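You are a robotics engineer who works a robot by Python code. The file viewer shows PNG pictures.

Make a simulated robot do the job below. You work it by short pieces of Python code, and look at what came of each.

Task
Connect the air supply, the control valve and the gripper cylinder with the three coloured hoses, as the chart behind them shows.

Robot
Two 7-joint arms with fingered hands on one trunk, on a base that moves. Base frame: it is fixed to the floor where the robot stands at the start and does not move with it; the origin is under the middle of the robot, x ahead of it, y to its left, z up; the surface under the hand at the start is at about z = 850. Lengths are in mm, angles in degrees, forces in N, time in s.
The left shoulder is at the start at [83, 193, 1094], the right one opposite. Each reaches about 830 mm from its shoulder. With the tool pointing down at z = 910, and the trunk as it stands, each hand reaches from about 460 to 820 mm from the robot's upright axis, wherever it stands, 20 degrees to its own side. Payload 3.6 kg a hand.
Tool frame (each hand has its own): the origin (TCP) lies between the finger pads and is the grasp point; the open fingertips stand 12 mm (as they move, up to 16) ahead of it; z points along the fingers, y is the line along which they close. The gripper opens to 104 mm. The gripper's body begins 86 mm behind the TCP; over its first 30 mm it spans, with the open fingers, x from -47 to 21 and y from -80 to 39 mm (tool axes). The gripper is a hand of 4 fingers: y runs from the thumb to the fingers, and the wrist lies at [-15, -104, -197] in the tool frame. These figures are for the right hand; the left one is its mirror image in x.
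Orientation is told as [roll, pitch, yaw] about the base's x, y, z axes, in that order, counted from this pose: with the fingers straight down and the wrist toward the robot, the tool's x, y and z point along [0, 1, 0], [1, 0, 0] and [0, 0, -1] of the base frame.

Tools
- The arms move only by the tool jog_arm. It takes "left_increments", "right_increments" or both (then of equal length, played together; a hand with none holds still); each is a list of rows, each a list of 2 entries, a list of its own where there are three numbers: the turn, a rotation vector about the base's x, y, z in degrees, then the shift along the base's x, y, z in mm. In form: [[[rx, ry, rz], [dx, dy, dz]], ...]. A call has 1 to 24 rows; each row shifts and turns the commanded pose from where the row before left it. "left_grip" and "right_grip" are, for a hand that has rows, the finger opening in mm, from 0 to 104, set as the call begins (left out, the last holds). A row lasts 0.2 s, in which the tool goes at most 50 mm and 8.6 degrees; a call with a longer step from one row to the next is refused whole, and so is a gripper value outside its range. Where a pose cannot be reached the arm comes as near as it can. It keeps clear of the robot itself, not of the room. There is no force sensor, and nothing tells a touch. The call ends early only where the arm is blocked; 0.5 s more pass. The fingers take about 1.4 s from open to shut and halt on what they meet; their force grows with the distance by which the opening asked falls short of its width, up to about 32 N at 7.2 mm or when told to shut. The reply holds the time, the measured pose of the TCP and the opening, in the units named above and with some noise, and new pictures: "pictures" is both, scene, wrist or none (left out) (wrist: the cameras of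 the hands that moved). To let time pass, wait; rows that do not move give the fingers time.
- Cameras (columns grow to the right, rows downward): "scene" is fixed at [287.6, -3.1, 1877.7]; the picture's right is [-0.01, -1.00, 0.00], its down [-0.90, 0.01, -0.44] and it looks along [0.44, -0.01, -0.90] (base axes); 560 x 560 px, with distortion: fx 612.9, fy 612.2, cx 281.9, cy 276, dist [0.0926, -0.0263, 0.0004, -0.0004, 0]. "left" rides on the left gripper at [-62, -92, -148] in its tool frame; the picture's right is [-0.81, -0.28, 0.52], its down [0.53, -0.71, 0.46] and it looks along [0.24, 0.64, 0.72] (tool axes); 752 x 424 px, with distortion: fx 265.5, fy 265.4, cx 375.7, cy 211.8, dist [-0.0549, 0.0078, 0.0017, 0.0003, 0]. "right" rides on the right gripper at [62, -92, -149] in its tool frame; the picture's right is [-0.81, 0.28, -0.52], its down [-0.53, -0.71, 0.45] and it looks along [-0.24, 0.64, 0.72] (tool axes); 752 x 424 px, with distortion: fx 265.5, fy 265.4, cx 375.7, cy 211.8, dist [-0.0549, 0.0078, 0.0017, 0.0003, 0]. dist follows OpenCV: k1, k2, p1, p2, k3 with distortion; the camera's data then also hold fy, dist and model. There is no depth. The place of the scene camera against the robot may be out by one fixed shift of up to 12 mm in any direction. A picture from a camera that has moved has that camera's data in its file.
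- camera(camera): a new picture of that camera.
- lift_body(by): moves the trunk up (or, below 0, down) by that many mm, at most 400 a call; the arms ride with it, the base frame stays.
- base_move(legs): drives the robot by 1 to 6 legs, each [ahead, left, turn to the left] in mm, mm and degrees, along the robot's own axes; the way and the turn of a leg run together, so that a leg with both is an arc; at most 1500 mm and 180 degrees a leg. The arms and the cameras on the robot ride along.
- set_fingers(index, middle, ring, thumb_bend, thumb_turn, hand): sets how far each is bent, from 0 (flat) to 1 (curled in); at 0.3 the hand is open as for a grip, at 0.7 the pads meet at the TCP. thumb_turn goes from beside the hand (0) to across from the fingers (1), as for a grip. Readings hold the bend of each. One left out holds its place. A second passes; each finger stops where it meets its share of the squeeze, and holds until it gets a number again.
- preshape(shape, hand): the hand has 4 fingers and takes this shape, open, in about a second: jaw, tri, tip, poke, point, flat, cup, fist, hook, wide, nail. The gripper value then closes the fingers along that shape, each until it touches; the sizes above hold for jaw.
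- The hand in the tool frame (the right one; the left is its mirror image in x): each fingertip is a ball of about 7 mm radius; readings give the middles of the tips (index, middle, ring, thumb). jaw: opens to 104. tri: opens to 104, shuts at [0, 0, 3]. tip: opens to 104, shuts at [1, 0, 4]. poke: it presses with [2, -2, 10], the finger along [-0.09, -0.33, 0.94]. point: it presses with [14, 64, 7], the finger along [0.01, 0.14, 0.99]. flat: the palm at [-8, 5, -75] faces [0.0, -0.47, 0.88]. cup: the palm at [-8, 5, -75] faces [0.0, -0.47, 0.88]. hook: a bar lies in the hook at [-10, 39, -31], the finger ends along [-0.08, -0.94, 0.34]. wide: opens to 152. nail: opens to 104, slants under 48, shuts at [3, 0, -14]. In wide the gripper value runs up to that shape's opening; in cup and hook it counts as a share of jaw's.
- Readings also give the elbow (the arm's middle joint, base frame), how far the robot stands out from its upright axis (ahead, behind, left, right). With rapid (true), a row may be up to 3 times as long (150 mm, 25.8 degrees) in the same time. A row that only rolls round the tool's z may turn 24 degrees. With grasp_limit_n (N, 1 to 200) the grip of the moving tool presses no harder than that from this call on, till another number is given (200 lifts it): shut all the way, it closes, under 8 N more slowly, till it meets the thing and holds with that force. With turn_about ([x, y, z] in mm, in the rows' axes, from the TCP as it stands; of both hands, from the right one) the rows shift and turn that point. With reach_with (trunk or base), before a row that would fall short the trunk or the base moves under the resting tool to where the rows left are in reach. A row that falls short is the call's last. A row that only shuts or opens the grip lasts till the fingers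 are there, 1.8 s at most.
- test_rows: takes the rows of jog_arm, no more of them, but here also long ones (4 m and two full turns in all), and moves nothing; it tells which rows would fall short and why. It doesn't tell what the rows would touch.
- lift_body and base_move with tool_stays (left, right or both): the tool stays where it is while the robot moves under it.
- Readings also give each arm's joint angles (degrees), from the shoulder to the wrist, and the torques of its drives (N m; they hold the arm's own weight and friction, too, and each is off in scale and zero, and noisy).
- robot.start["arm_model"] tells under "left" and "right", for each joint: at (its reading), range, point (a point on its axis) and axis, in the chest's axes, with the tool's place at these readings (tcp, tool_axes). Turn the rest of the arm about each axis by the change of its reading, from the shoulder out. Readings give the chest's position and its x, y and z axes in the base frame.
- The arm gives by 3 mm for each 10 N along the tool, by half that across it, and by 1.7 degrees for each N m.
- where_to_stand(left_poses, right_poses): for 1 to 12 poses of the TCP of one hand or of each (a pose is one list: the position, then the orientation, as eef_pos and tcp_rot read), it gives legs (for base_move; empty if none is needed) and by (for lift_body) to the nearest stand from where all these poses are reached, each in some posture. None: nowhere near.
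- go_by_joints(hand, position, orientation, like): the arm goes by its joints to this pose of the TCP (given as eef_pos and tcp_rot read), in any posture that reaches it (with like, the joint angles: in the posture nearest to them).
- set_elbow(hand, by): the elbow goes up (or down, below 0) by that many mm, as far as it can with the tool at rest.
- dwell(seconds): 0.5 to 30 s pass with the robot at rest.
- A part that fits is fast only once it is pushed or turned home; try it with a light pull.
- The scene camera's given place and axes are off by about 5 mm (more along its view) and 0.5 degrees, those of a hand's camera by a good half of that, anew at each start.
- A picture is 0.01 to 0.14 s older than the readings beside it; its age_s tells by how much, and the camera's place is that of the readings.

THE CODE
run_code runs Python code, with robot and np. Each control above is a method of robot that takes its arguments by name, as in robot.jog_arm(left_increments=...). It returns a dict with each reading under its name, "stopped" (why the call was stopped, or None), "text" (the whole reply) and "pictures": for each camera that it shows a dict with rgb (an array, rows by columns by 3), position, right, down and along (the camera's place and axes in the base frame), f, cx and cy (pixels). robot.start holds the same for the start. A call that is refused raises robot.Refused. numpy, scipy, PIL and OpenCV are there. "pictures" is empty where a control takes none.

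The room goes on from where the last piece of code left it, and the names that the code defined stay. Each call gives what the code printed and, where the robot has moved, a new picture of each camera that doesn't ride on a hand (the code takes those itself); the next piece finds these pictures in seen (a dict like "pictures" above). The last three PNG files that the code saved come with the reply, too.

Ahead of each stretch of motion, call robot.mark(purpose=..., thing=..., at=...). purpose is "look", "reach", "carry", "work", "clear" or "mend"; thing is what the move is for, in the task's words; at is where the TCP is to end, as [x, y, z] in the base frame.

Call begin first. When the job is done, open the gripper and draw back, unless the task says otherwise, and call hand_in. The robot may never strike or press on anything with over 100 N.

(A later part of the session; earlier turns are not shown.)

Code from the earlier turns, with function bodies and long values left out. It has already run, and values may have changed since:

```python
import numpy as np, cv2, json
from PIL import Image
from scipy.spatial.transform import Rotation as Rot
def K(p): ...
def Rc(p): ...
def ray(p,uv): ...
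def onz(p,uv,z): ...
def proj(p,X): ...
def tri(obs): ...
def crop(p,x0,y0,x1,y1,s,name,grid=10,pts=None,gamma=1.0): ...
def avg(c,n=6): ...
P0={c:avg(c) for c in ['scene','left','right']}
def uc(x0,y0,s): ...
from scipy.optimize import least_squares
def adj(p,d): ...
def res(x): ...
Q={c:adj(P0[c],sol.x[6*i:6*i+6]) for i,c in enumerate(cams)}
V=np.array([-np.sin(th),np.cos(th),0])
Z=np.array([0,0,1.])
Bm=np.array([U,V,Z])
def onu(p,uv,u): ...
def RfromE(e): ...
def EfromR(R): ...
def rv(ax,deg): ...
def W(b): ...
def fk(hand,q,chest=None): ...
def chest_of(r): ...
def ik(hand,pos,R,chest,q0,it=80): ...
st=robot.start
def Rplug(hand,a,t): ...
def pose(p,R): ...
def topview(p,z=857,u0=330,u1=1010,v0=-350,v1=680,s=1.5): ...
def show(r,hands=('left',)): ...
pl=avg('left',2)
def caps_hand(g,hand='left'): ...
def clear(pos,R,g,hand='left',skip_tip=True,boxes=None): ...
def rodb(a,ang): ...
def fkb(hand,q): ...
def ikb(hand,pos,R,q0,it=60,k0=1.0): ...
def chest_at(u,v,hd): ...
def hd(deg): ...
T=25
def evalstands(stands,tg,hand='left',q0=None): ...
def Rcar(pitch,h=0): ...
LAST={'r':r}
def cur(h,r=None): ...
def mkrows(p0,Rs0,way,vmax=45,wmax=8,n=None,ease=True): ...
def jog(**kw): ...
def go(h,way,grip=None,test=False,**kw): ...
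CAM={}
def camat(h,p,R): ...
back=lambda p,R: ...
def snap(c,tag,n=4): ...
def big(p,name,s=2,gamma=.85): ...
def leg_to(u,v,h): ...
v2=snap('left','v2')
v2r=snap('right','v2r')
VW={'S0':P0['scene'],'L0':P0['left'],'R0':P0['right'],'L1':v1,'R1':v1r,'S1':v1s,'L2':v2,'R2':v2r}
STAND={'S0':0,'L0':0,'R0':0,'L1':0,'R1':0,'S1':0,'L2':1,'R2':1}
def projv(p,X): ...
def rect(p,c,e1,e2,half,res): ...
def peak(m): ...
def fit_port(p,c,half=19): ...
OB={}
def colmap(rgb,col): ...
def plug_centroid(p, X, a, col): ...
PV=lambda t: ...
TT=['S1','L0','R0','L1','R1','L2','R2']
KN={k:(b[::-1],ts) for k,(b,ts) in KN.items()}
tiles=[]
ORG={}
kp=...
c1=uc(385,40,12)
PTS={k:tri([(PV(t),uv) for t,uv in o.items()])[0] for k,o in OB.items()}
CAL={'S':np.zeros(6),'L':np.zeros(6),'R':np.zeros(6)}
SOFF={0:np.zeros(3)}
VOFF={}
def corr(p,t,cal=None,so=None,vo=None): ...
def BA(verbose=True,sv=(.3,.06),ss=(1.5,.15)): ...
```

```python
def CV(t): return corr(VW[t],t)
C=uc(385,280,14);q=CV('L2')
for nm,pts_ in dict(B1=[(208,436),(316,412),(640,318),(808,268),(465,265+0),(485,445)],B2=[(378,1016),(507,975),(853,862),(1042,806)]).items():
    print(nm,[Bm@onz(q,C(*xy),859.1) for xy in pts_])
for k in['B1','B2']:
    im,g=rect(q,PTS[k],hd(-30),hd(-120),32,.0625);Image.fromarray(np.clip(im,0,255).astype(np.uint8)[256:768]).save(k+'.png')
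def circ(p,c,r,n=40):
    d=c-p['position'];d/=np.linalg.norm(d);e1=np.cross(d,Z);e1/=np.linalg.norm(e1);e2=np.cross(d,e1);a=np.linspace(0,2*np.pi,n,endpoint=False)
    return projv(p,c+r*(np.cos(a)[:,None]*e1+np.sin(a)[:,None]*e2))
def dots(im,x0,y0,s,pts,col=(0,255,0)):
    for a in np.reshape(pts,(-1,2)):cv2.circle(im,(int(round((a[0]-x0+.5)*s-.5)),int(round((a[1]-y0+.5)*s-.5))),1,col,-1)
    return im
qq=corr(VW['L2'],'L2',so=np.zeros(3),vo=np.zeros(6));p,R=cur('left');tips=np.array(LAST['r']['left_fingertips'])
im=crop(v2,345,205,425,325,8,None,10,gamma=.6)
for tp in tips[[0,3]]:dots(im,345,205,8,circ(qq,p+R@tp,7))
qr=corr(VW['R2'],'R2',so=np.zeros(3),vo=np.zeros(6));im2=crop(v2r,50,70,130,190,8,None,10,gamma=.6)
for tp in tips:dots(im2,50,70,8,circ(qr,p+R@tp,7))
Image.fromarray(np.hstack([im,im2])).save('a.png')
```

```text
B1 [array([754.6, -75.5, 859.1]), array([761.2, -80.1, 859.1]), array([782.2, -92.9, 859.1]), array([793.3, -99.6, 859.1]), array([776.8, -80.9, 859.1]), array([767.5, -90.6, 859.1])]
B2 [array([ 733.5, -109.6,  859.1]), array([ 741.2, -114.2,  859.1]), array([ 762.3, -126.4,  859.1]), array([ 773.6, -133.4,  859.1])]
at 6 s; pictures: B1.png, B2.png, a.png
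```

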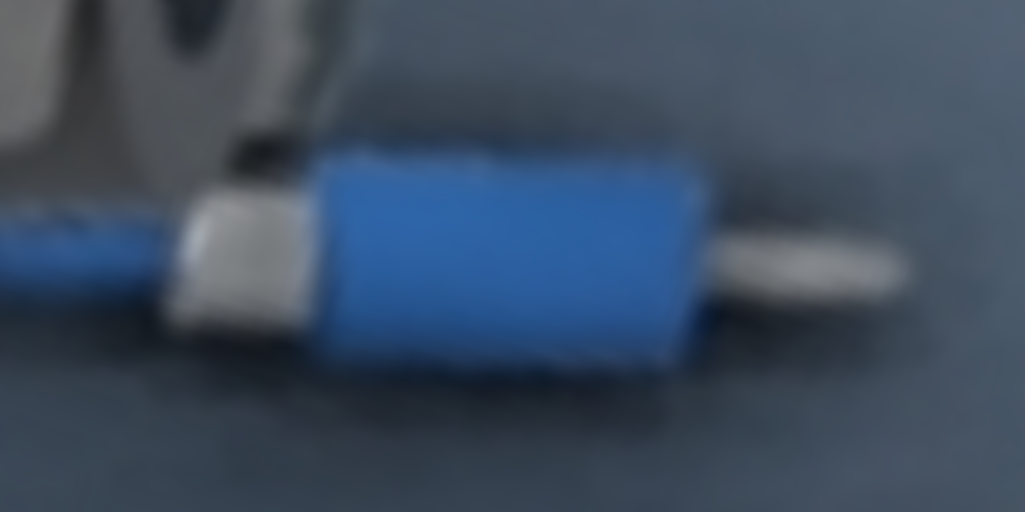

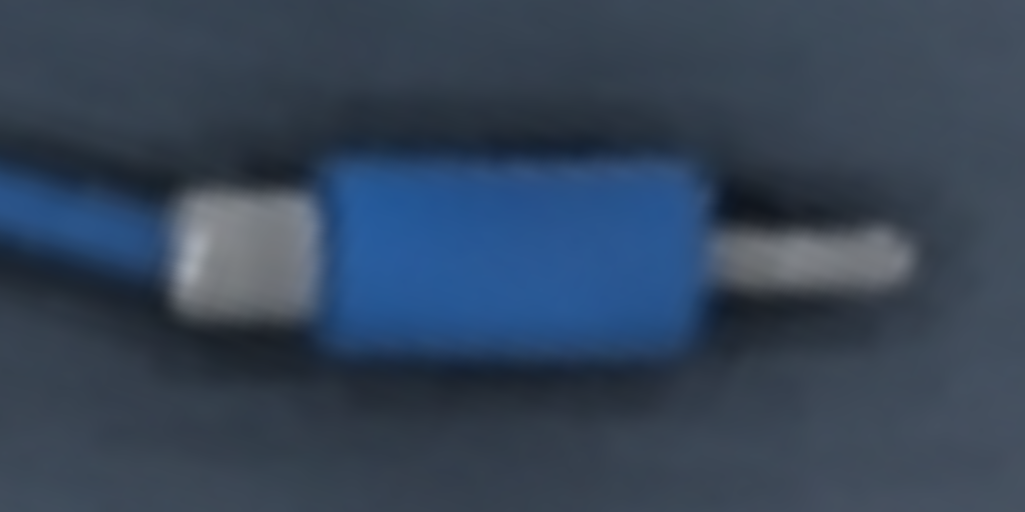

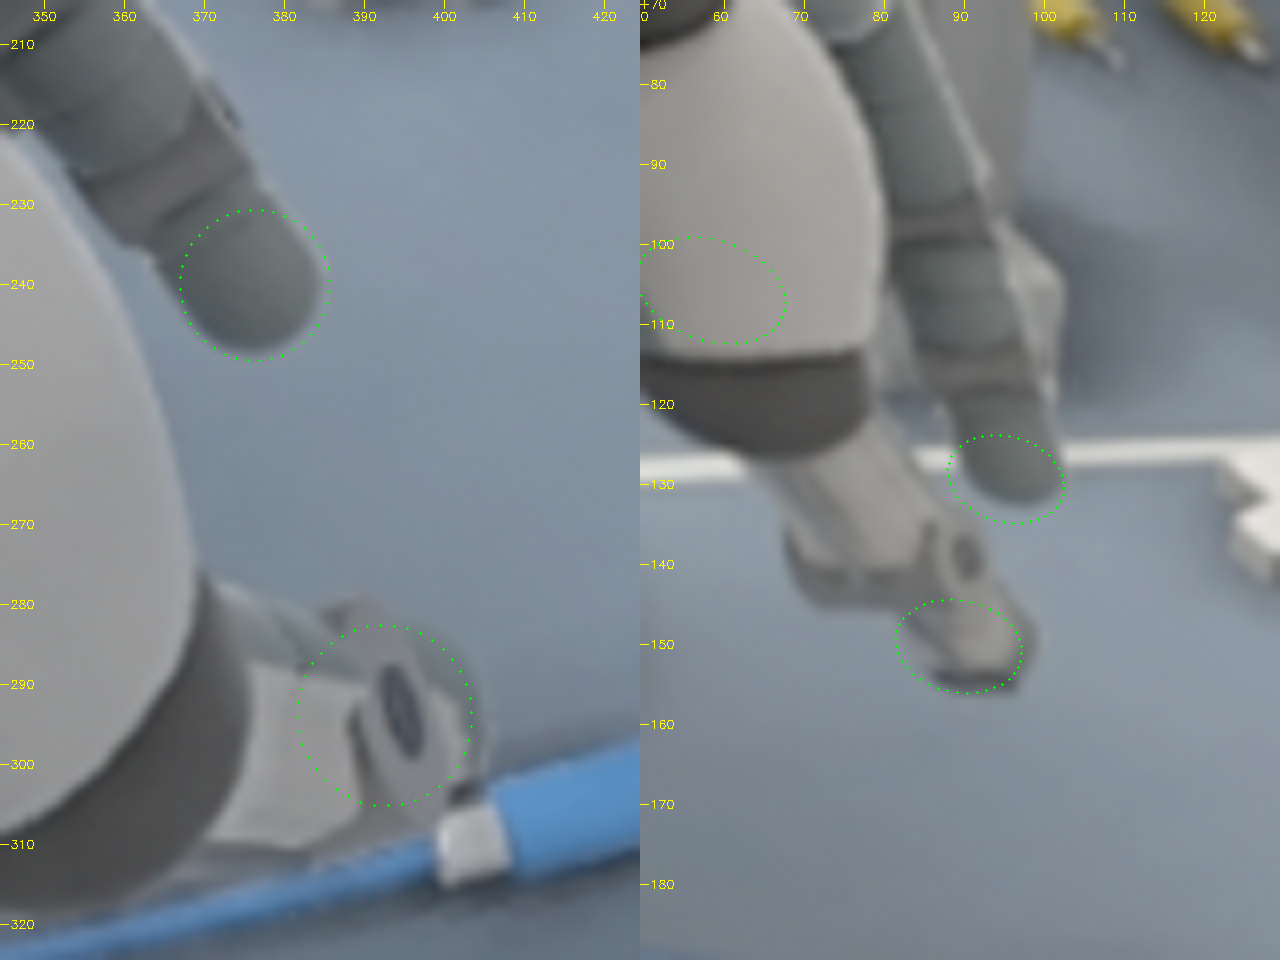

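```python
def toRead(X,s=None):
    so=SOFF[max(SOFF) if s is None else s];c=np.array([300.,-100,0]);return rv(Z,-so[2])@(X-c-[so[0],so[1],0])+c
CURST=[1]
def view(c,t,n=4):
    p=snap(c,t,n);VW[t]=p;STAND[t]=CURST[0];return p
PIN=np.array([0.3,0,3.5])
aB1=hd(-31.3);RB1=Rplug('left',aB1,T);gB1=toRead(PTS['B1'])-aB1*1.0-RB1@PIN
print(gB1,Bm@gB1)
robot.mark(purpose='reach',thing='blue hose plug',at=[float(x) for x in gB1])
r=go('left',[(gB1+Z*45-aB1*4,RB1),(gB1+Z*18,RB1)],grip=22,vmax=30)
L3=view('left','L3');R3=view('right','R3')
crop(L3,330,200,470,350,7,'a.png',10,gamma=.7);crop(R3,40,110,170,240,7,'b.png',10,gamma=.7)
```

```text
[ 722.1 -283.2  862.5] [771.1 -83.7 862.5]
t 7.2 stopped None base [199.5, -143.4, -14.9] chest [261.3, -163.7, 1107.1]
left pos [722.5, -283.7, 881.0] bench [771.6 -84.1 881. ] rot [-25.0, -0.4, 43.7] gap 19.8 bend [0.61, 0.93, 0.95, 0.63, 1.0]
  tips [[0.1, 18.0, 3.2], [8.7, -4.0, -46.8], [25.0, -7.1, -55.9], [0.0, -18.7, 2.8]] 
  q [131.9, 14.2, -107.2, 109.1, 57.4, -98.6, 163.1] tau [15.02, 0.92, 7.4, -0.92, -0.77, -0.21, 0.01] elbow [ 616.1  153.2 1135.3]
at 7 s; pictures: scene, a.png, b.png
```

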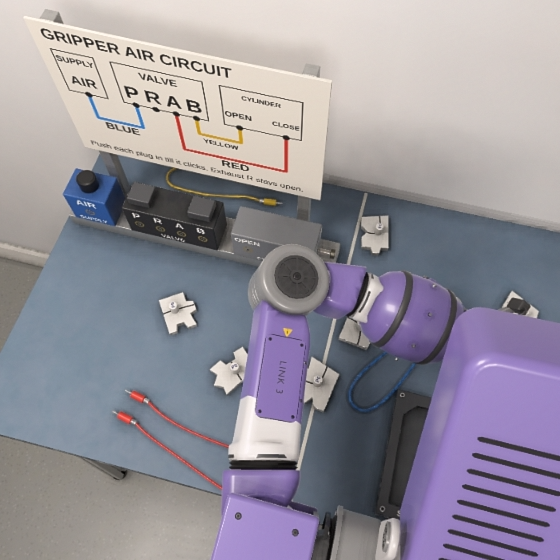

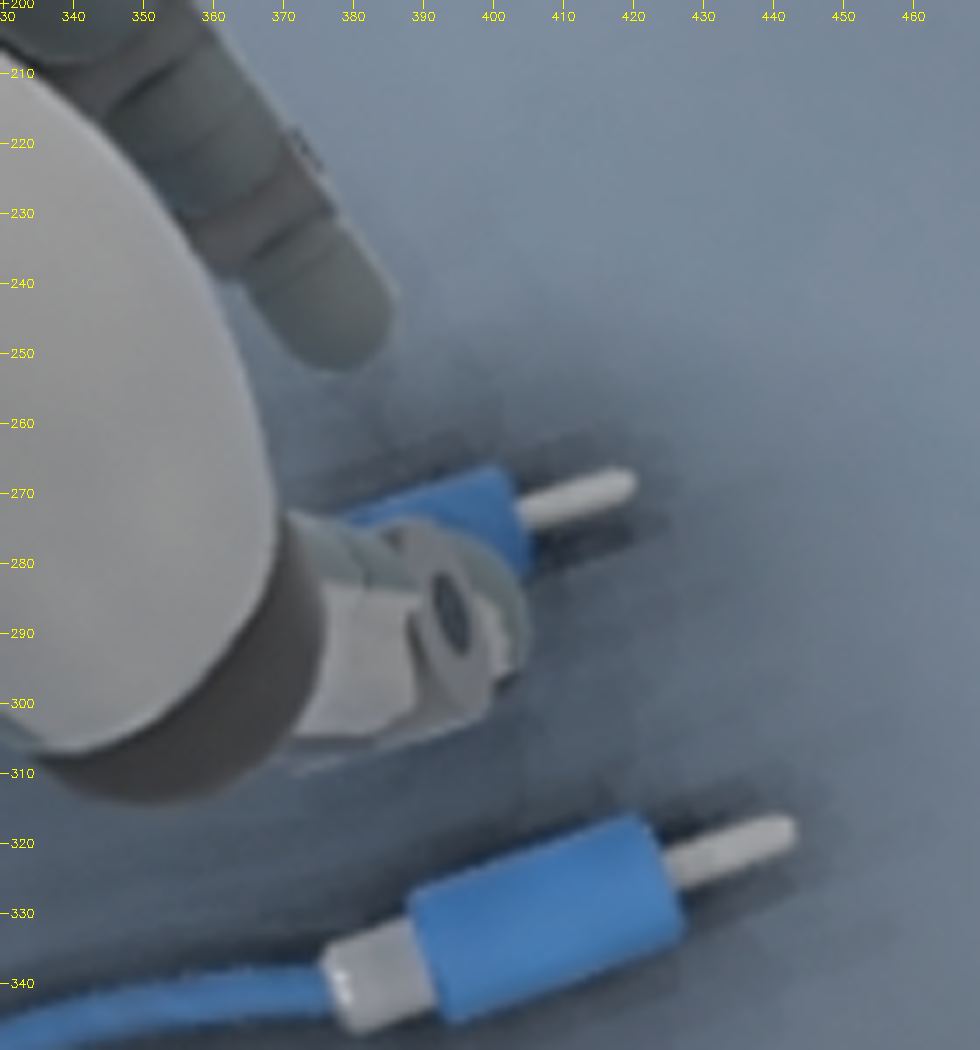

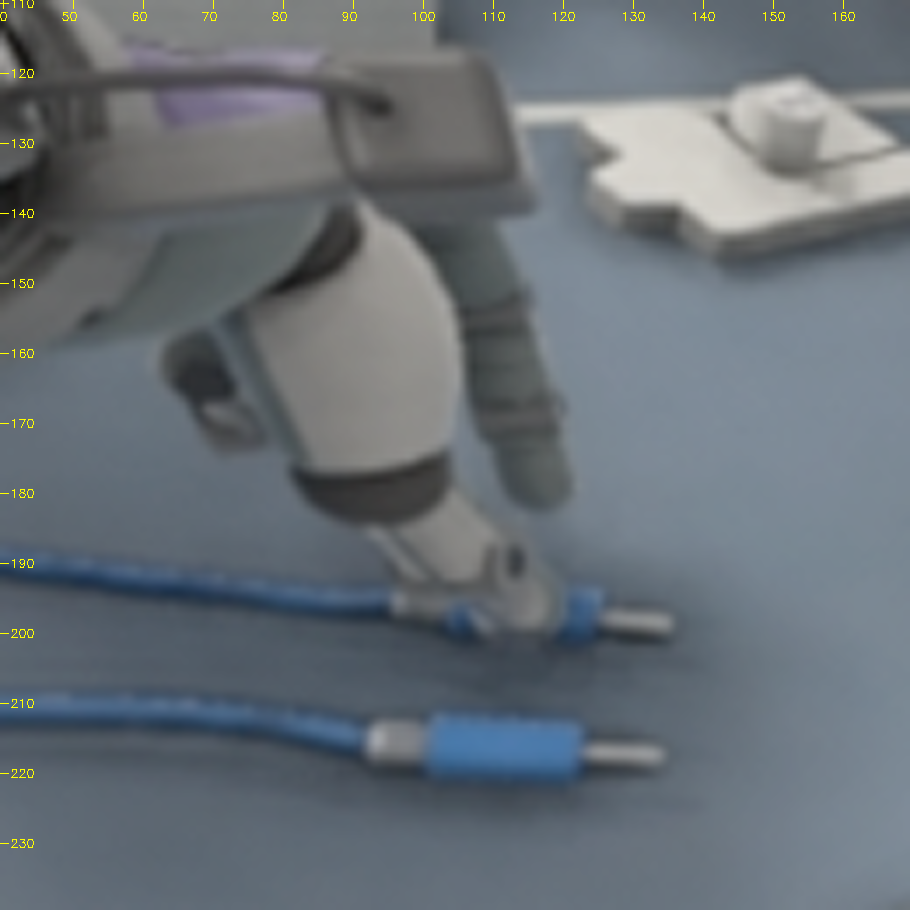

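```python
q=CV('L3')
uv,s=plug_centroid(q,PTS['B2'],hd(-30),'blue');print(uv,s,projv(q,PTS['B2']));OB['B2']['L3']=uv
C=uc(330,200,7)
print('B1 tip',Bm@onz(q,C(637,482),859.1),'front',Bm@onz(q,C(519,517),859.1),'B2 tip',Bm@onz(q,C(797,828),859.1))
print(tri([(CV('L2'),OB['B2']['L2']),(q,uv)])[0]@Bm.T)
big(L3,'a.png')
```

```text
[407.4 330.3] 0.9672436714172363 [409.2 330.3]
B1 tip [792.6 -98.8 859.1] front [781.4 -91.6 859.1] B2 tip [ 772.7 -132.6  859.1]
[ 749.3 -121.6  869.3]
at 7 s; pictures: a.png
```

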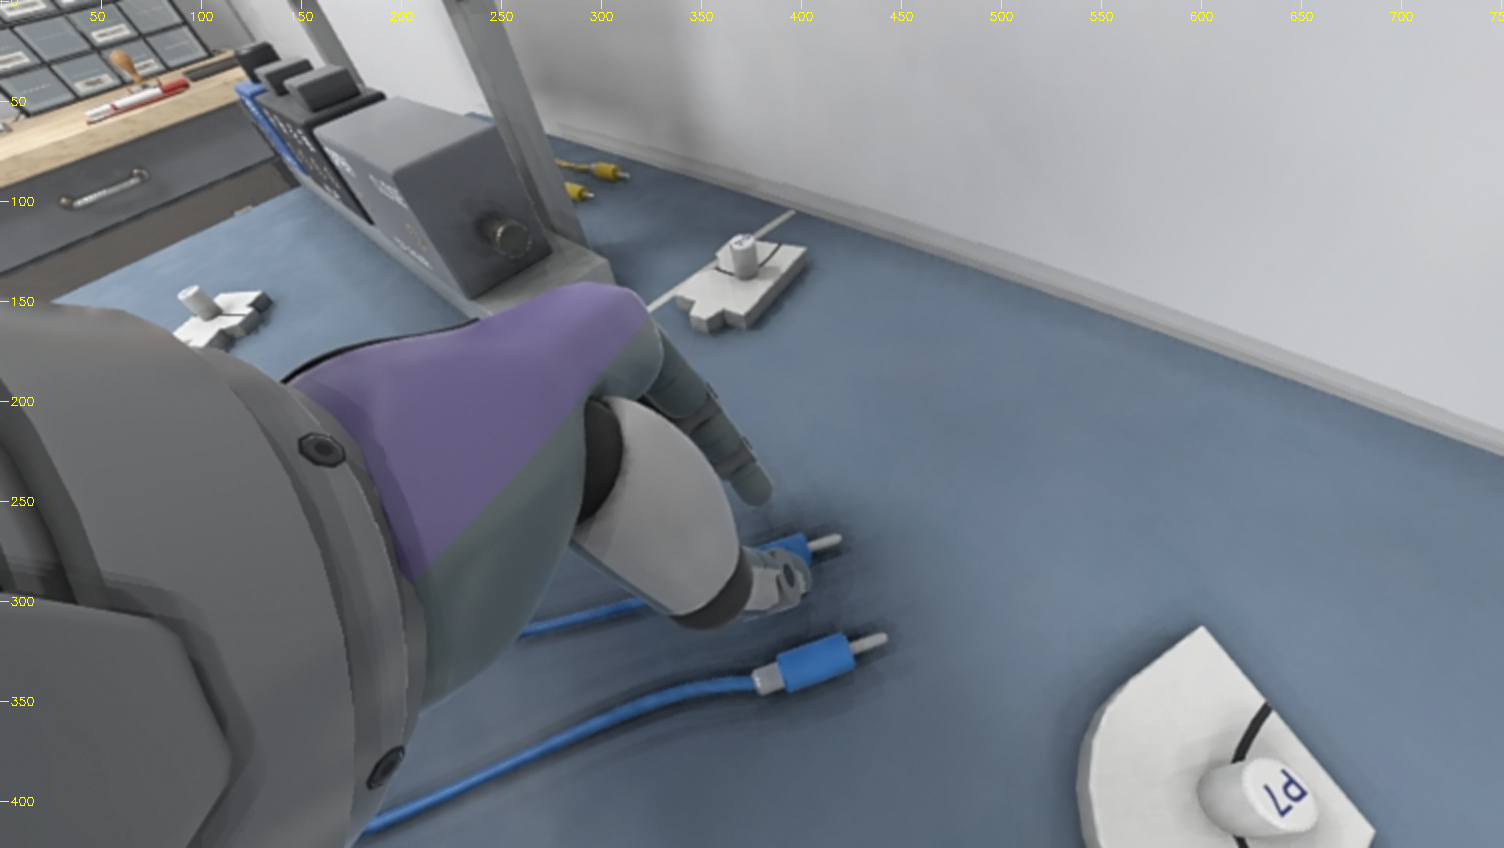

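```python
def toolpose(p,h='left'):
    R=Rc(p)@CAM[h][1].T;return p['position']-R@CAM[h][0],R
for i in range(4):
    x=robot.camera(camera='left');p=x['pictures']['left'];a,b=toolpose(p);print(p['position'],a,np.round(EfromR(b),2).tolist())
a,b=toolpose(L3);print('avg',a,np.round(EfromR(b),2).tolist());print(x['text'],x['taken'])
def tiles_at(t,ks,half=16,s=8,gamma=1.6):
    q=CV(t);row=[]
    for k in ks:
        c=np.round(projv(q,PTS[k])).astype(int)-half;c=np.clip(c,0,np.array(q['rgb'].shape[1::-1])-2*half);ORG[k,t]=c
        row.append(dots(crop(q,c[0],c[1],c[0]+2*half,c[1]+2*half,s,None,0,gamma=gamma),c[0],c[1],s,projv(q,PTS[k])))
    return np.hstack(row)
Image.fromarray(tiles_at('L3',['kP2','kP4','kP7','Yf'],24)).save('a.png')
```

```text
[ 649.4 -340.9 1041. ] [ 722.1 -280.1  882.2] [-25.0, -0.37, 43.79]
[ 649.4 -340.9 1041. ] [ 722.1 -280.1  882.2] [-25.0, -0.37, 43.79]
[ 649.4 -340.9 1041. ] [ 722.1 -280.1  882.2] [-25.0, -0.37, 43.79]
[ 649.4 -340.9 1041. ] [ 722.1 -280.1  882.2] [-25.0, -0.37, 43.79]
avg [ 722.1 -280.1  882.2] [-25.0, -0.37, 43.79]
taken
at 7 s; pictures: a.png
```

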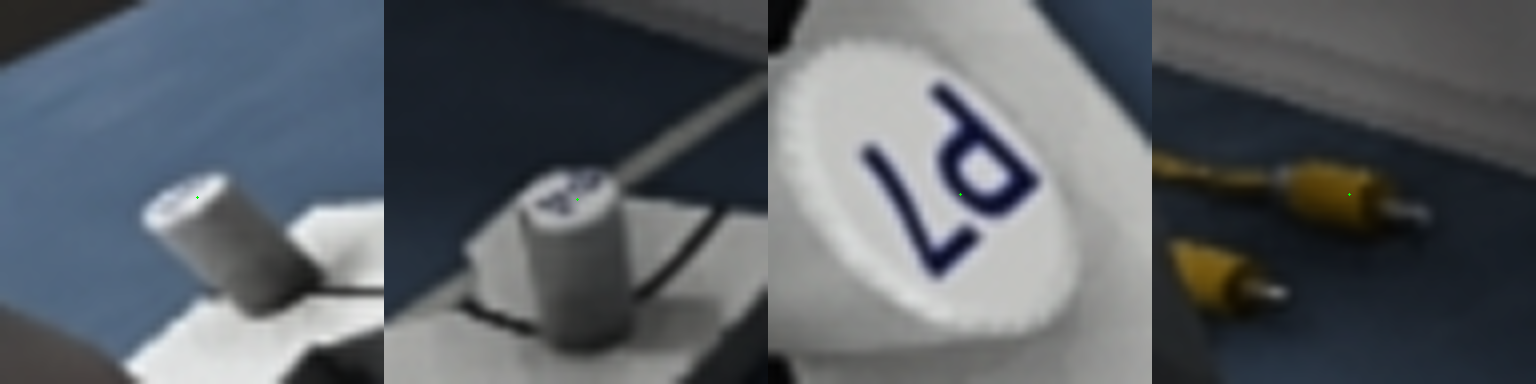

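```python
for t in['L0','L1','L2','L3']:
    a,b=toolpose(VW[t]);rr=VW[t].get('r',st);print(t,a,np.round(EfromR(b),2).tolist(),rr['left_eef_pos'],rr['left_tcp_rot'])
for t in['R0','R1','R2','R3']:
    a,b=toolpose(VW[t],'right');rr=VW[t].get('r',st);print(t,a,np.round(EfromR(b),2).tolist(),rr['right_eef_pos'],rr['right_tcp_rot'])
print(CAM['left'])
r=robot.dwell(seconds=.5);LAST['r']=r;show(r)
p=robot.camera(camera='left')['pictures']['left'];print(toolpose(p)[0])
```

```text
L0 [ 554.2  176.9 1190.4] [-0.0, 0.0, -0.1] [554.2, 176.9, 1190.4] [0.0, 0.0, -0.1]
L1 [517.   14.6 969.8] [-24.92, 0.15, 61.29] [517.0, 12.8, 968.9] [-25.0, 0.1, 61.2]
L2 [ 701.  -266.4  969.4] [-24.89, 0.12, 46.02] [700.7, -268.0, 968.5] [-24.9, 0.1, 46.0]
L3 [ 722.1 -280.1  882.2] [-25.0, -0.37, 43.79] [722.5, -283.7, 881.0] [-25.0, -0.4, 43.7]
R0 [ 513.9 -255.8 1176.3] [0.0, -0.1, 0.0] [513.9, -255.8, 1176.3] [0.0, -0.1, 0.0]
R1 [ 500.9 -339.8 1151.2] [-0.01, -17.8, 21.36] [500.9, -341.8, 1150.9] [0.1, -17.7, 21.3]
R2 [ 594.6 -604.2 1151.9] [-0.02, -17.77, 6.27] [590.4, -606.0, 1150.9] [0.2, -17.8, 6.1]
R3 [ 594.5 -604.4 1152.1] [-0.03, -17.78, 6.28] [590.4, -606.1, 1151.1] [0.2, -17.8, 6.1]
(array([ -61.6,  -93.5, -147.2]), array([[-0.8,  0.5,  0.2],
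       [-0.3, -0.7,  0.6],
       [ 0.5,  0.5,  0.7]]))
t 7.7 stopped None base [199.5, -143.4, -14.9] chest [261.4, -163.7, 1107.1]
left pos [722.8, -284.0, 880.8] bench [772.  -84.3 880.8] rot [-25.0, -0.4, 43.7] gap 19.8 bend [0.61, 0.93, 0.95, 0.63, 1.0]
  tips [[0.1, 18.0, 3.2], [8.7, -4.0, -46.8], [25.0, -7.1, -55.9], [0.0, -18.7, 2.8]] 
  q [131.8, 14.2, -107.1, 109.0, 57.3, -98.6, 163.0] tau [15.41, 0.82, 7.03, -0.68, -0.71, -0.35, 0.09] elbow [ 616.1  153.2 1135.3]
[ 722.3 -280.4  882. ]
at 8 s; pictures: scene
```

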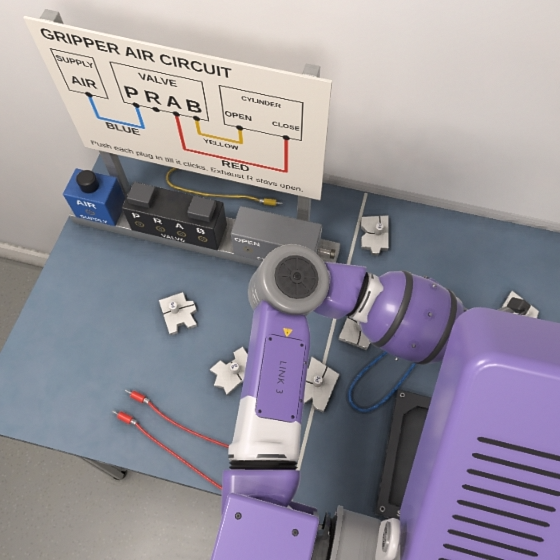

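```python
def addtile(t,k,xy,half,s=8): OB[k][t]=ORG[k,t]+(np.array(xy)%(2*half*s)+.5)/s-.5
addtile('L3','kP2',(186,200),24);addtile('L3','kP4',(571,200),24);addtile('L3','kP7',(931,186),24)
OB['Yf']['L3']=plug_centroid(CV('L3'),PTS['Yf'],-V,'yellow')[0]
VW.pop('R3');STAND.pop('R3')
BA(sv=(3,.05),ss=(.1,.1))
def diffread(t):
    h='left' if t[0]=='L' else 'right';rr=VW[t].get('r',st);return np.array(rr[h+'_eef_pos'])-toolpose(VW[t],h)[0]
with np.printoptions(precision=2):
    for t in VOFF:print(t,VOFF[t],'reading-stated',diffread(t))
for t in['L0','L1','L2','L3']:
    rr=VW[t].get('r',st);print(t,fk('left',rr['left_joint angles'],chest_of(rr))[0]-rr['left_eef_pos'],np.array(rr['left_elbow'])-fk('left',rr['left_joint angles'],chest_of(rr))[2][3])
```

```text
S0 rms 0.06 []
L0 rms 0.14 []
R0 rms 0.12 []
L1 rms 0.1 []
R1 rms 0.15 []
S1 rms 0.12 []
L2 rms 0.14 []
R2 rms 0.09 []
L3 rms 0.13 []
L [-0.92  0.9   0.42  0.25  0.02 -0.08] +- [1.65 1.67 1.72 0.09 0.1  0.13]
R [ 1.01 -0.97  0.08 -0.04  0.37 -0.14] +- [1.78 1.78 1.68 0.12 0.12 0.12]
{0: array([0., 0., 0.]), 1: array([-0.  , -0.  ,  0.03])}
P [771.1 468.3 914.3] [2.8 3.1 2.7]
R [771.3 428.7 914.1] [2.7 2.9 2.7]
A [770.9 388.8 914.3] [2.6 2.8 2.7]
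B [770.8 348.9 914.2] [2.6 2.6 2.7]
OPEN [770.4 264.  914.4] [2.4 2.3 2.6]
CLOSE [770.4 174.3 914.3] [2.3 2.1 2.6]
AIR [771.6 563.2 914.1] [3.1 3.5 2.8]
B1 [772.6 -86.5 857.9] [2.1 1.9 2.8]
B2 [ 752.1 -120.8  857.8] [2.  1.9 2.8]
Rd1 [483.  375.4 857.8] [2.1 2.9 2.8]
Rd2 [445.2 383.1 857.8] [2.1 3.  2.8]
Yf [950.9 267.3 857.6] [3.  2.4 2.8]
kP2 [646.  366.7 883.3] [2.2 2.7 2.7]
kP8 [566.  229.9 883.3] [1.9 2.3 2.7]
kP6 [579.9  89.5 883.1] [1.8 1.9 2.7]
kP3 [697.2  39.7 883.2] [2.  1.8 2.7]
kP4 [896.5  45.9 883.2] [2.5 2.  2.7]
kP7 [ 792.3 -227.8  883.3] [2.1 2.1 2.7]
kP1 [ 675.8 -220.6  883.2] [1.9 2.  2.7]
L0 [ 1.14  0.68 -1.17  0.    0.01  0.02] reading-stated [0. 0. 0.]
R0 [ 2.34 -0.06  0.28 -0.    0.   -0.01] reading-stated [-0. -0.  0.]
L1 [-1.39  1.22 -0.34  0.   -0.01 -0.03] reading-stated [-0.05 -1.76 -0.92]
R1 [ 0.78  0.67  0.64  0.   -0.01  0.  ] reading-stated [ 0.02 -1.97 -0.31]
L2 [-0.72  0.14 -0.1   0.01 -0.01  0.06] reading-stated [-0.28 -1.59 -0.86]
R2 [-1.28 -1.14  1.01 -0.01  0.    0.  ] reading-stated [-4.2  -1.76 -1.05]
L3 [-0.9  -1.03  0.05 -0.    0.01 -0.04] reading-stated [ 0.42 -3.59 -1.19]
L0 [ 0.8  0.2 -1.6] [-2.4  0.2  0.2]
L1 [ 0.5 -0.1 -0.1] [-0.   0.2 -0.6]
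L2 [ 0.4  0.5 -0.7] [-0.5  0.8  1.1]
L3 [-0.8  0.6  1.2] [-2.2  0.5 -0.7]
at 8 s; pictures: none, as the robot has not moved
```

```python
def handcam(h='left'):
    q=dict(P0[h]);c=CAL[h[0].upper()];R=Rn[h];pos=Tn[h]+R@c[:3];R=R@Rot.from_rotvec(np.radians(c[3:])).as_matrix()
    q['position']=pos;q['right'],q['down'],q['along']=R.T;return q
Rn={h:CAM[h][1] for h in CAM};Tn={h:CAM[h][0].copy() for h in CAM}
print(Tn)
hc=handcam();ts=[]
for img,tp in[(pl,[-.9,58.5,3.2]),(v2,[-.2,22.2,3.8]),(L3,[.1,18,3.2]),(pl,[.2,-59.2,2.2]),(v2,[1.4,-21.5,3.2]),(L3,[0,-18.7,2.8])]:
    tp=np.array(tp);c=np.round(projv(hc,tp)).astype(int)-20;print(c,projv(hc,tp))
    ts.append(dots(crop(img,c[0],c[1],c[0]+40,c[1]+40,12,None,0,gamma=.55),c[0],c[1],12,circ(hc,tp,6.5)))
Image.fromarray(np.vstack([np.hstack(ts[:3]),np.hstack(ts[3:])])).save('a.png')
```

```text
{'left': array([ -61.6,  -93.5, -147.2]), 'right': array([  61.3,  -95. , -148.5])}
[341 183] [360.9 202.9]
[352 217] [372.1 237.2]
[353 221] [372.9 241.5]
[389 330] [409.2 350.1]
[368 271] [387.7 290.5]
[368 266] [387.9 285.5]
at 8 s; pictures: a.png
```

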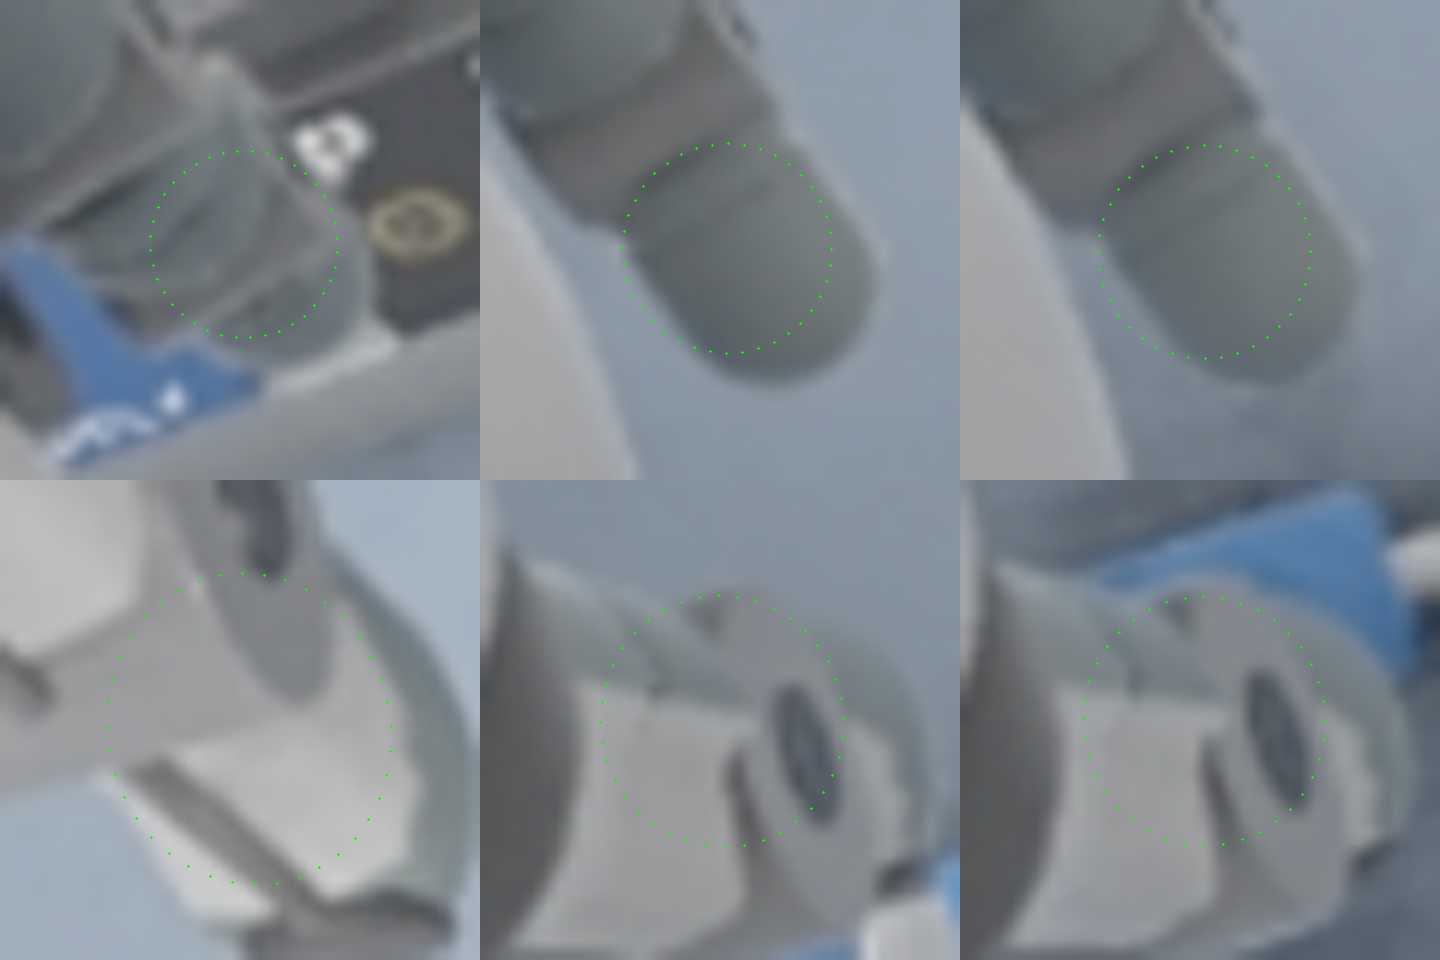

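```python
FT=np.array([[-.9,58.5,3.2],[-.2,22.2,3.8],[.1,18,3.2],[.2,-59.2,2.2],[1.4,-21.5,3.2],[0,-18.7,2.8]])
FU=np.array([[364.1,206.1],[376.0,240.1],[377.4,244.0],[415.4,356.2],[393.5,293.2],[394.1,288.0]])
def fe(x):
    q=dict(hc,position=x);return np.r_[((projv(q,FT)-FU)/np.array([.5,.5,.5,1.2,1,1])[:,None]).ravel(),(x-[-62,-92,-148])/2]
s=least_squares(fe,[-62,-92,-148]);print(s.x,s.fun,np.sqrt(np.diag(np.linalg.inv(s.jac.T@s.jac))))
TCAM={'left':s.x}
def handcam(h='left'):
    q=dict(P0[h]);c=CAL[h[0].upper()];R=Rn[h]@Rot.from_rotvec(np.radians(c[3:])).as_matrix()
    q['position']=TCAM[h];q['right'],q['down'],q['along']=R.T;return q
def tool_in_map(q,h='left'):
    R=Rc(q)@Rc(handcam(h)).T;return q['position']-R@TCAM[h],R
for t in['L0','L1','L2','L3']:
    a,b=tool_in_map(CV(t));print(t,a,a-VW[t].get('r',st)['left_eef_pos'])
a,b=tool_in_map(CV('L3'));gB1m=PTS['B1']-aB1*1.0-b@np.array([0,0,3.0]);print('to go',Bm@(gB1m-a))
```

```text
[ -58.6  -90.8 -149. ] [ 1.  -1.5  0.7  0.  -0.5  1.  -0.3 -1.5 -0.9  0.9 -1.3  1.1  1.7  0.6 -0.5] [0.4 0.6 0.8]
L0 [ 552.5  176.  1187.2] [-1.7 -0.9 -3.2]
L1 [516.4  12.2 968.3] [-0.6 -0.6 -0.6]
L2 [ 700.  -269.6  968.1] [-0.7 -1.6 -0.4]
L3 [ 720.9 -284.6  881. ] [-1.6 -0.9  0. ]
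to go [  0.3   0.  -20.4]
at 8 s; pictures: none, as the robot has not moved
```

```python
def step(h,d,n=1,rot=(0,0,0),grip=None,**kw):
    a={h+'_increments':[[[float(x)/n for x in rot],[float(x)/n for x in d]]]*n}
    if grip is not None:a[h+'_grip']=grip
    p0=cur(h)[0];r=jog(**a,**kw);print('  asked',Bm@np.array(d,float),'went',Bm@(cur(h)[0]-p0));return r
p0=cur('left')[0]
r=jog(left_increments=[[[0,0,0],[0,0,z]] for z in(-9,-7,-3,-1.4)]);print(cur('left')[0]-p0)
L4=view('left','L4');R4=snap('right','R4')
Image.fromarray(np.hstack([crop(L4,340,210,450,330,7,None,10,gamma=.7),crop(R4,60,130,170,250,7,None,10,gamma=.7)])).save('a.png')
```

```text
t 8.8 stopped None base [199.5, -143.3, -14.9] chest [261.1, -163.6, 1107.1]
left pos [722.2, -284.4, 862.4] bench [771.5 -84.8 862.4] rot [-25.1, -0.1, 43.6] gap 20.4 bend [0.61, 0.93, 0.95, 0.63, 1.0]
  tips [[0.1, 18.0, 3.2], [8.7, -4.0, -46.8], [25.0, -7.1, -55.9], [-1.6, -18.8, 2.8]] 
  q [129.6, 13.8, -108.3, 108.4, 55.0, -97.8, 164.0] tau [14.21, 1.39, 6.09, -0.31, -0.37, -0.02, -0.04] elbow [ 620.5  150.6 1121.1]
[ -0.6  -0.4 -18.4]
at 9 s; pictures: scene, a.png
```

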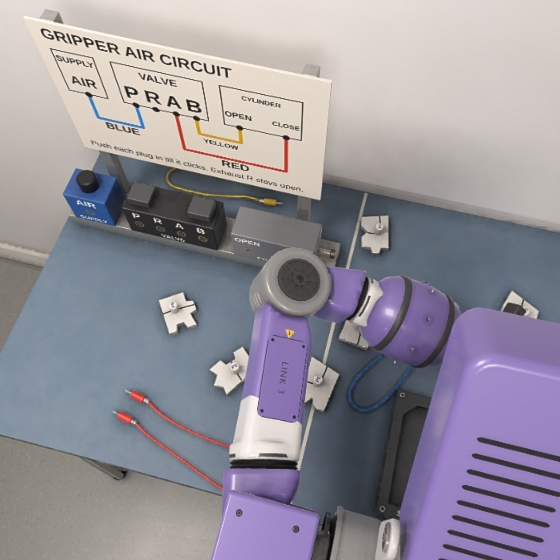

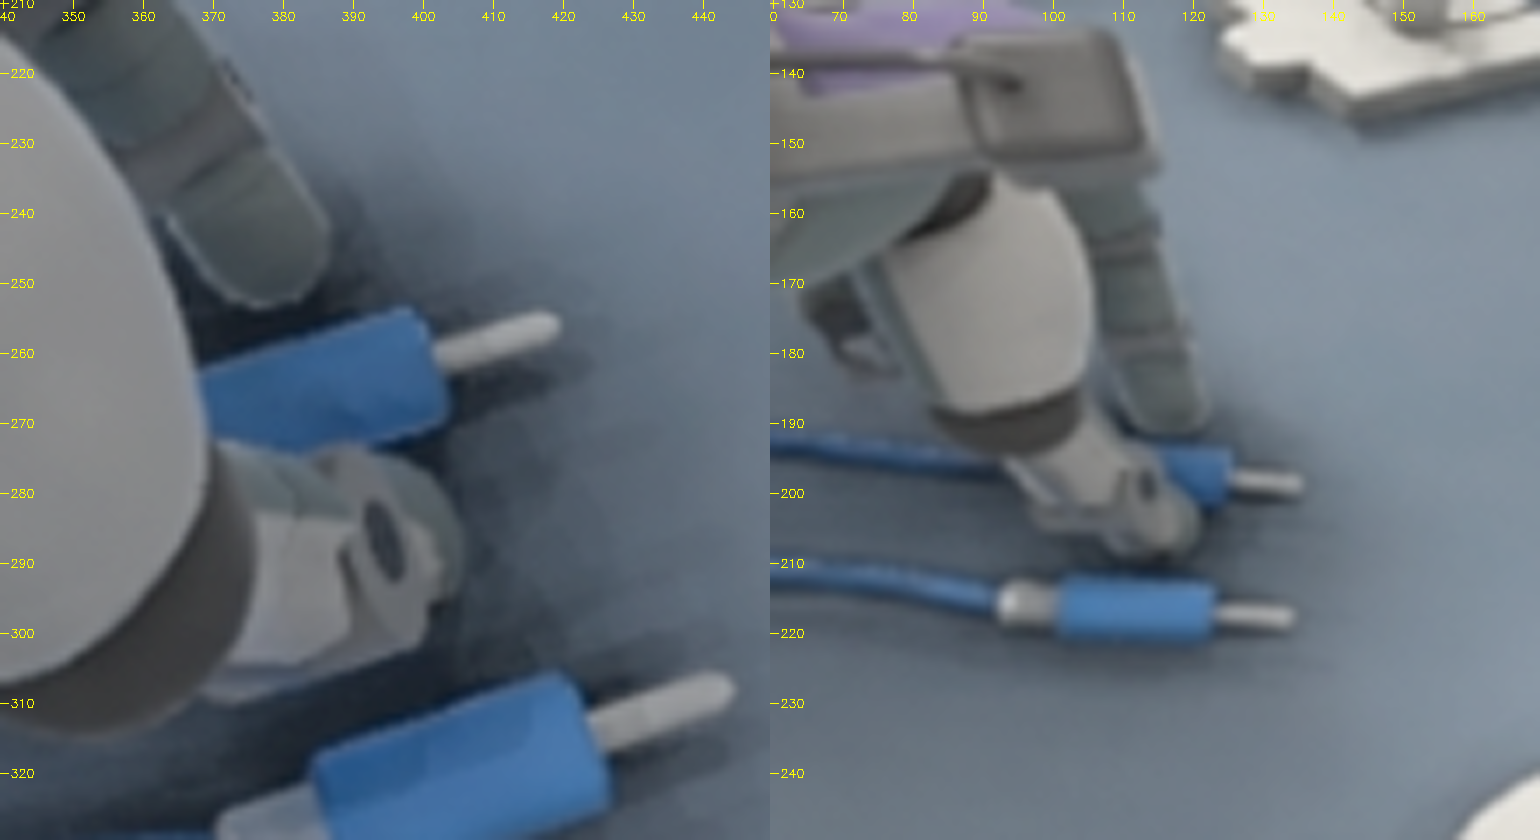

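```python
r=jog(left_increments=[[[0,0,0],[0,0,0]]],left_grip=0)
L5=snap('left','L5');R5=snap('right','R5')
Image.fromarray(np.hstack([crop(L5,340,210,450,330,7,None,10,gamma=.7),crop(R5,60,130,170,250,7,None,10,gamma=.7)])).save('a.png')
```

```text
t 10.4 stopped None base [199.5, -143.4, -14.9] chest [260.9, -163.9, 1106.7]
left pos [721.7, -283.7, 867.0] bench [770.9 -84.3 867. ] rot [-25.5, -0.2, 43.6] gap 3.7 bend [0.71, 0.97, 0.99, 0.69, 1.0]
  tips [[-1.4, 4.4, 2.2], [9.0, -4.1, -54.3], [25.1, -7.5, -61.4], [-1.9, -5.2, 1.1]] 
  q [129.8, 14.0, -108.1, 108.5, 55.0, -97.9, 164.1] tau [10.54, 1.22, 3.94, 0.26, 0.62, 0.1, -0.18] elbow [ 619.6  152.6 1124. ]
at 10 s; pictures: scene, a.png
```

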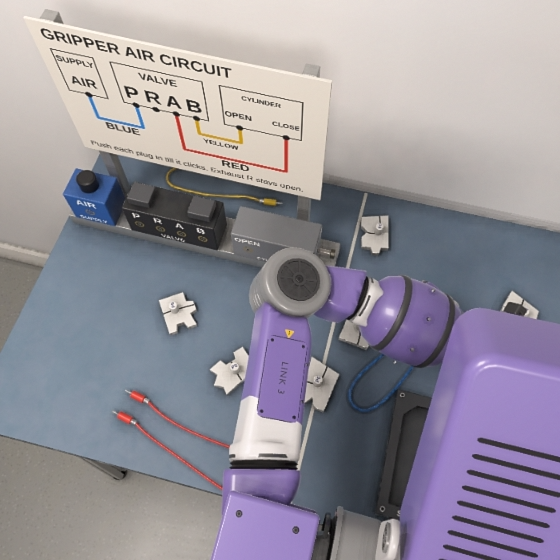

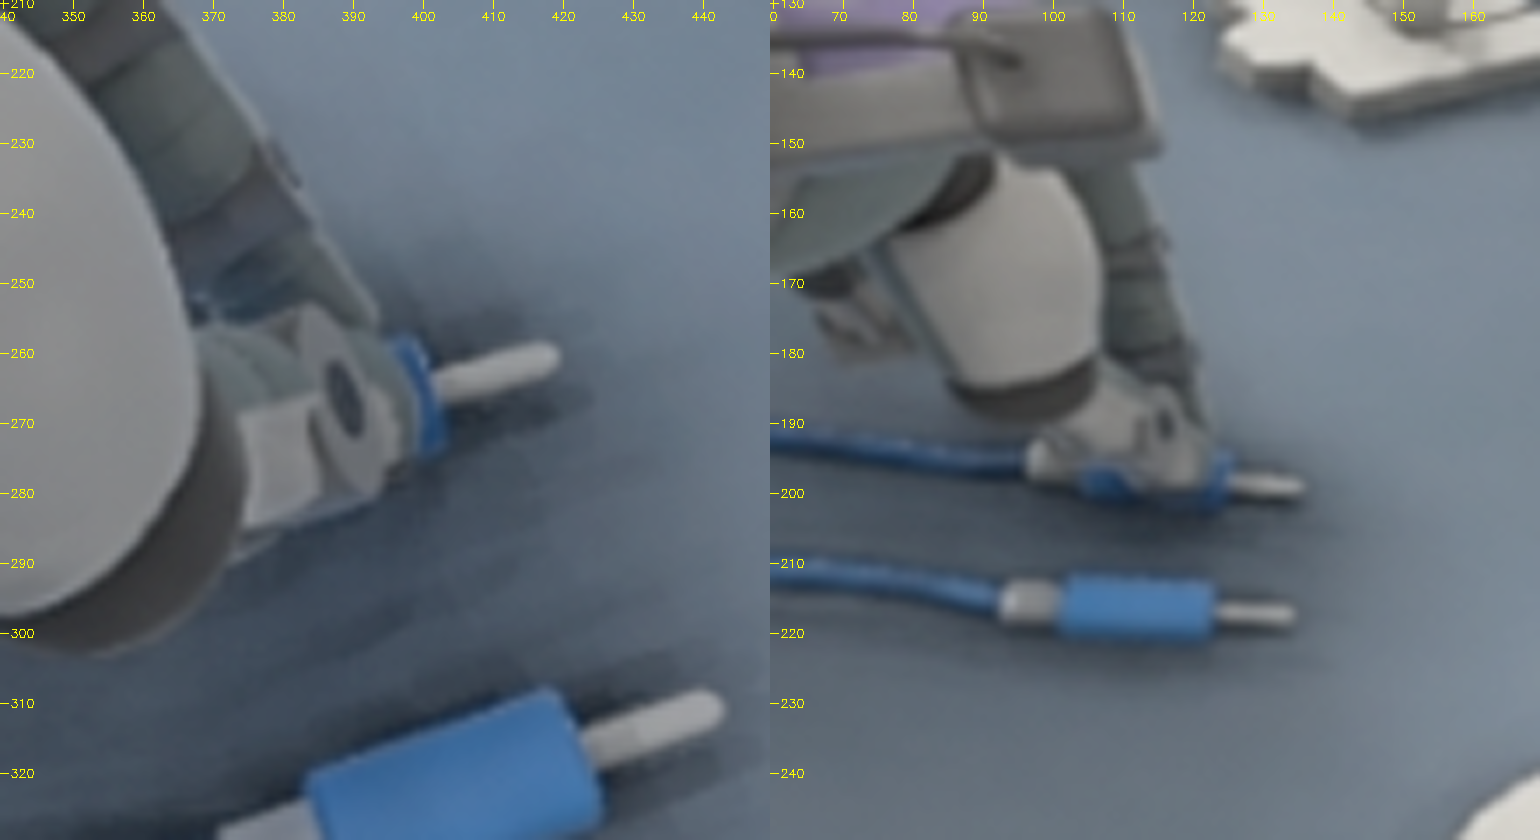

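```python
robot.mark(purpose='mend',thing='blue hose plug',at=[722,-284,887])
r=jog(left_increments=[[[0,0,0],[0,0,z]] for z in(6,10,8)],left_grip=22)
r=robot.preshape(shape='nail',hand='left');LAST['r']=r;show(r)
r=jog(left_increments=[[[0,0,0],[0,0,0]]],left_grip=22)
L6=snap('left','L6');R6=snap('right','R6')
Image.fromarray(np.hstack([crop(L6,330,190,450,340,6,None,10,gamma=.7),crop(R6,50,100,170,250,6,None,10,gamma=.7)])).save('a.png')
```

```text
t 11.5 stopped None base [199.5, -143.3, -14.9] chest [261.4, -163.9, 1105.5]
left pos [722.1, -282.2, 884.3] bench [770.9 -82.7 884.3] rot [-25.3, 0.0, 43.7] gap 20.2 bend [0.61, 0.93, 0.95, 0.62, 1.0]
  tips [[0.1, 17.8, 4.0], [8.1, -3.6, -46.9], [24.9, -7.4, -55.3], [-0.2, -19.1, 3.0]] 
  q [132.1, 14.6, -106.4, 109.3, 57.7, -98.8, 162.7] tau [16.33, 1.19, 7.61, -0.8, -0.58, -0.37, 0.03] elbow [ 618.9  154.5 1133.1]
t 12.4 stopped None base [199.5, -143.4, -14.9] chest [261.4, -163.9, 1105.5]
left pos [722.3, -282.3, 884.6] bench [771.1 -82.8 884.6] rot [-25.3, 0.0, 43.7] gap 100.7 bend [0.3, 0.93, 0.95, 0.31, 1.0]
  tips [[0.0, 59.1, 1.8], [8.1, -3.6, -46.9], [24.9, -7.4, -55.3], [-0.3, -58.3, 2.3]] 
  q [132.1, 14.6, -106.4, 109.2, 57.7, -98.8, 162.7] tau [15.55, 0.44, 7.27, -0.84, -0.67, -0.3, 0.05] elbow [ 617.   156.8 1138.5]
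t 14.7 stopped None base [199.5, -143.4, -14.9] chest [261.4, -163.9, 1105.5]
left pos [722.3, -282.3, 884.6] bench [771.1 -82.8 884.6] rot [-25.3, 0.0, 43.7] gap 21.1 bend [0.72, 0.93, 0.95, 0.5, 1.0]
  tips [[-3.3, 18.2, -14.0], [8.9, -4.0, -48.0], [24.9, -7.4, -55.3], [-3.2, -18.3, -15.0]] 
  q [132.1, 14.6, -106.4, 109.2, 57.7, -98.8, 162.7] tau [15.73, 1.2, 6.97, -0.66, -0.68, -0.27, 0.04] elbow [ 617.   156.8 1138.5]
at 15 s; pictures: scene, a.png
```

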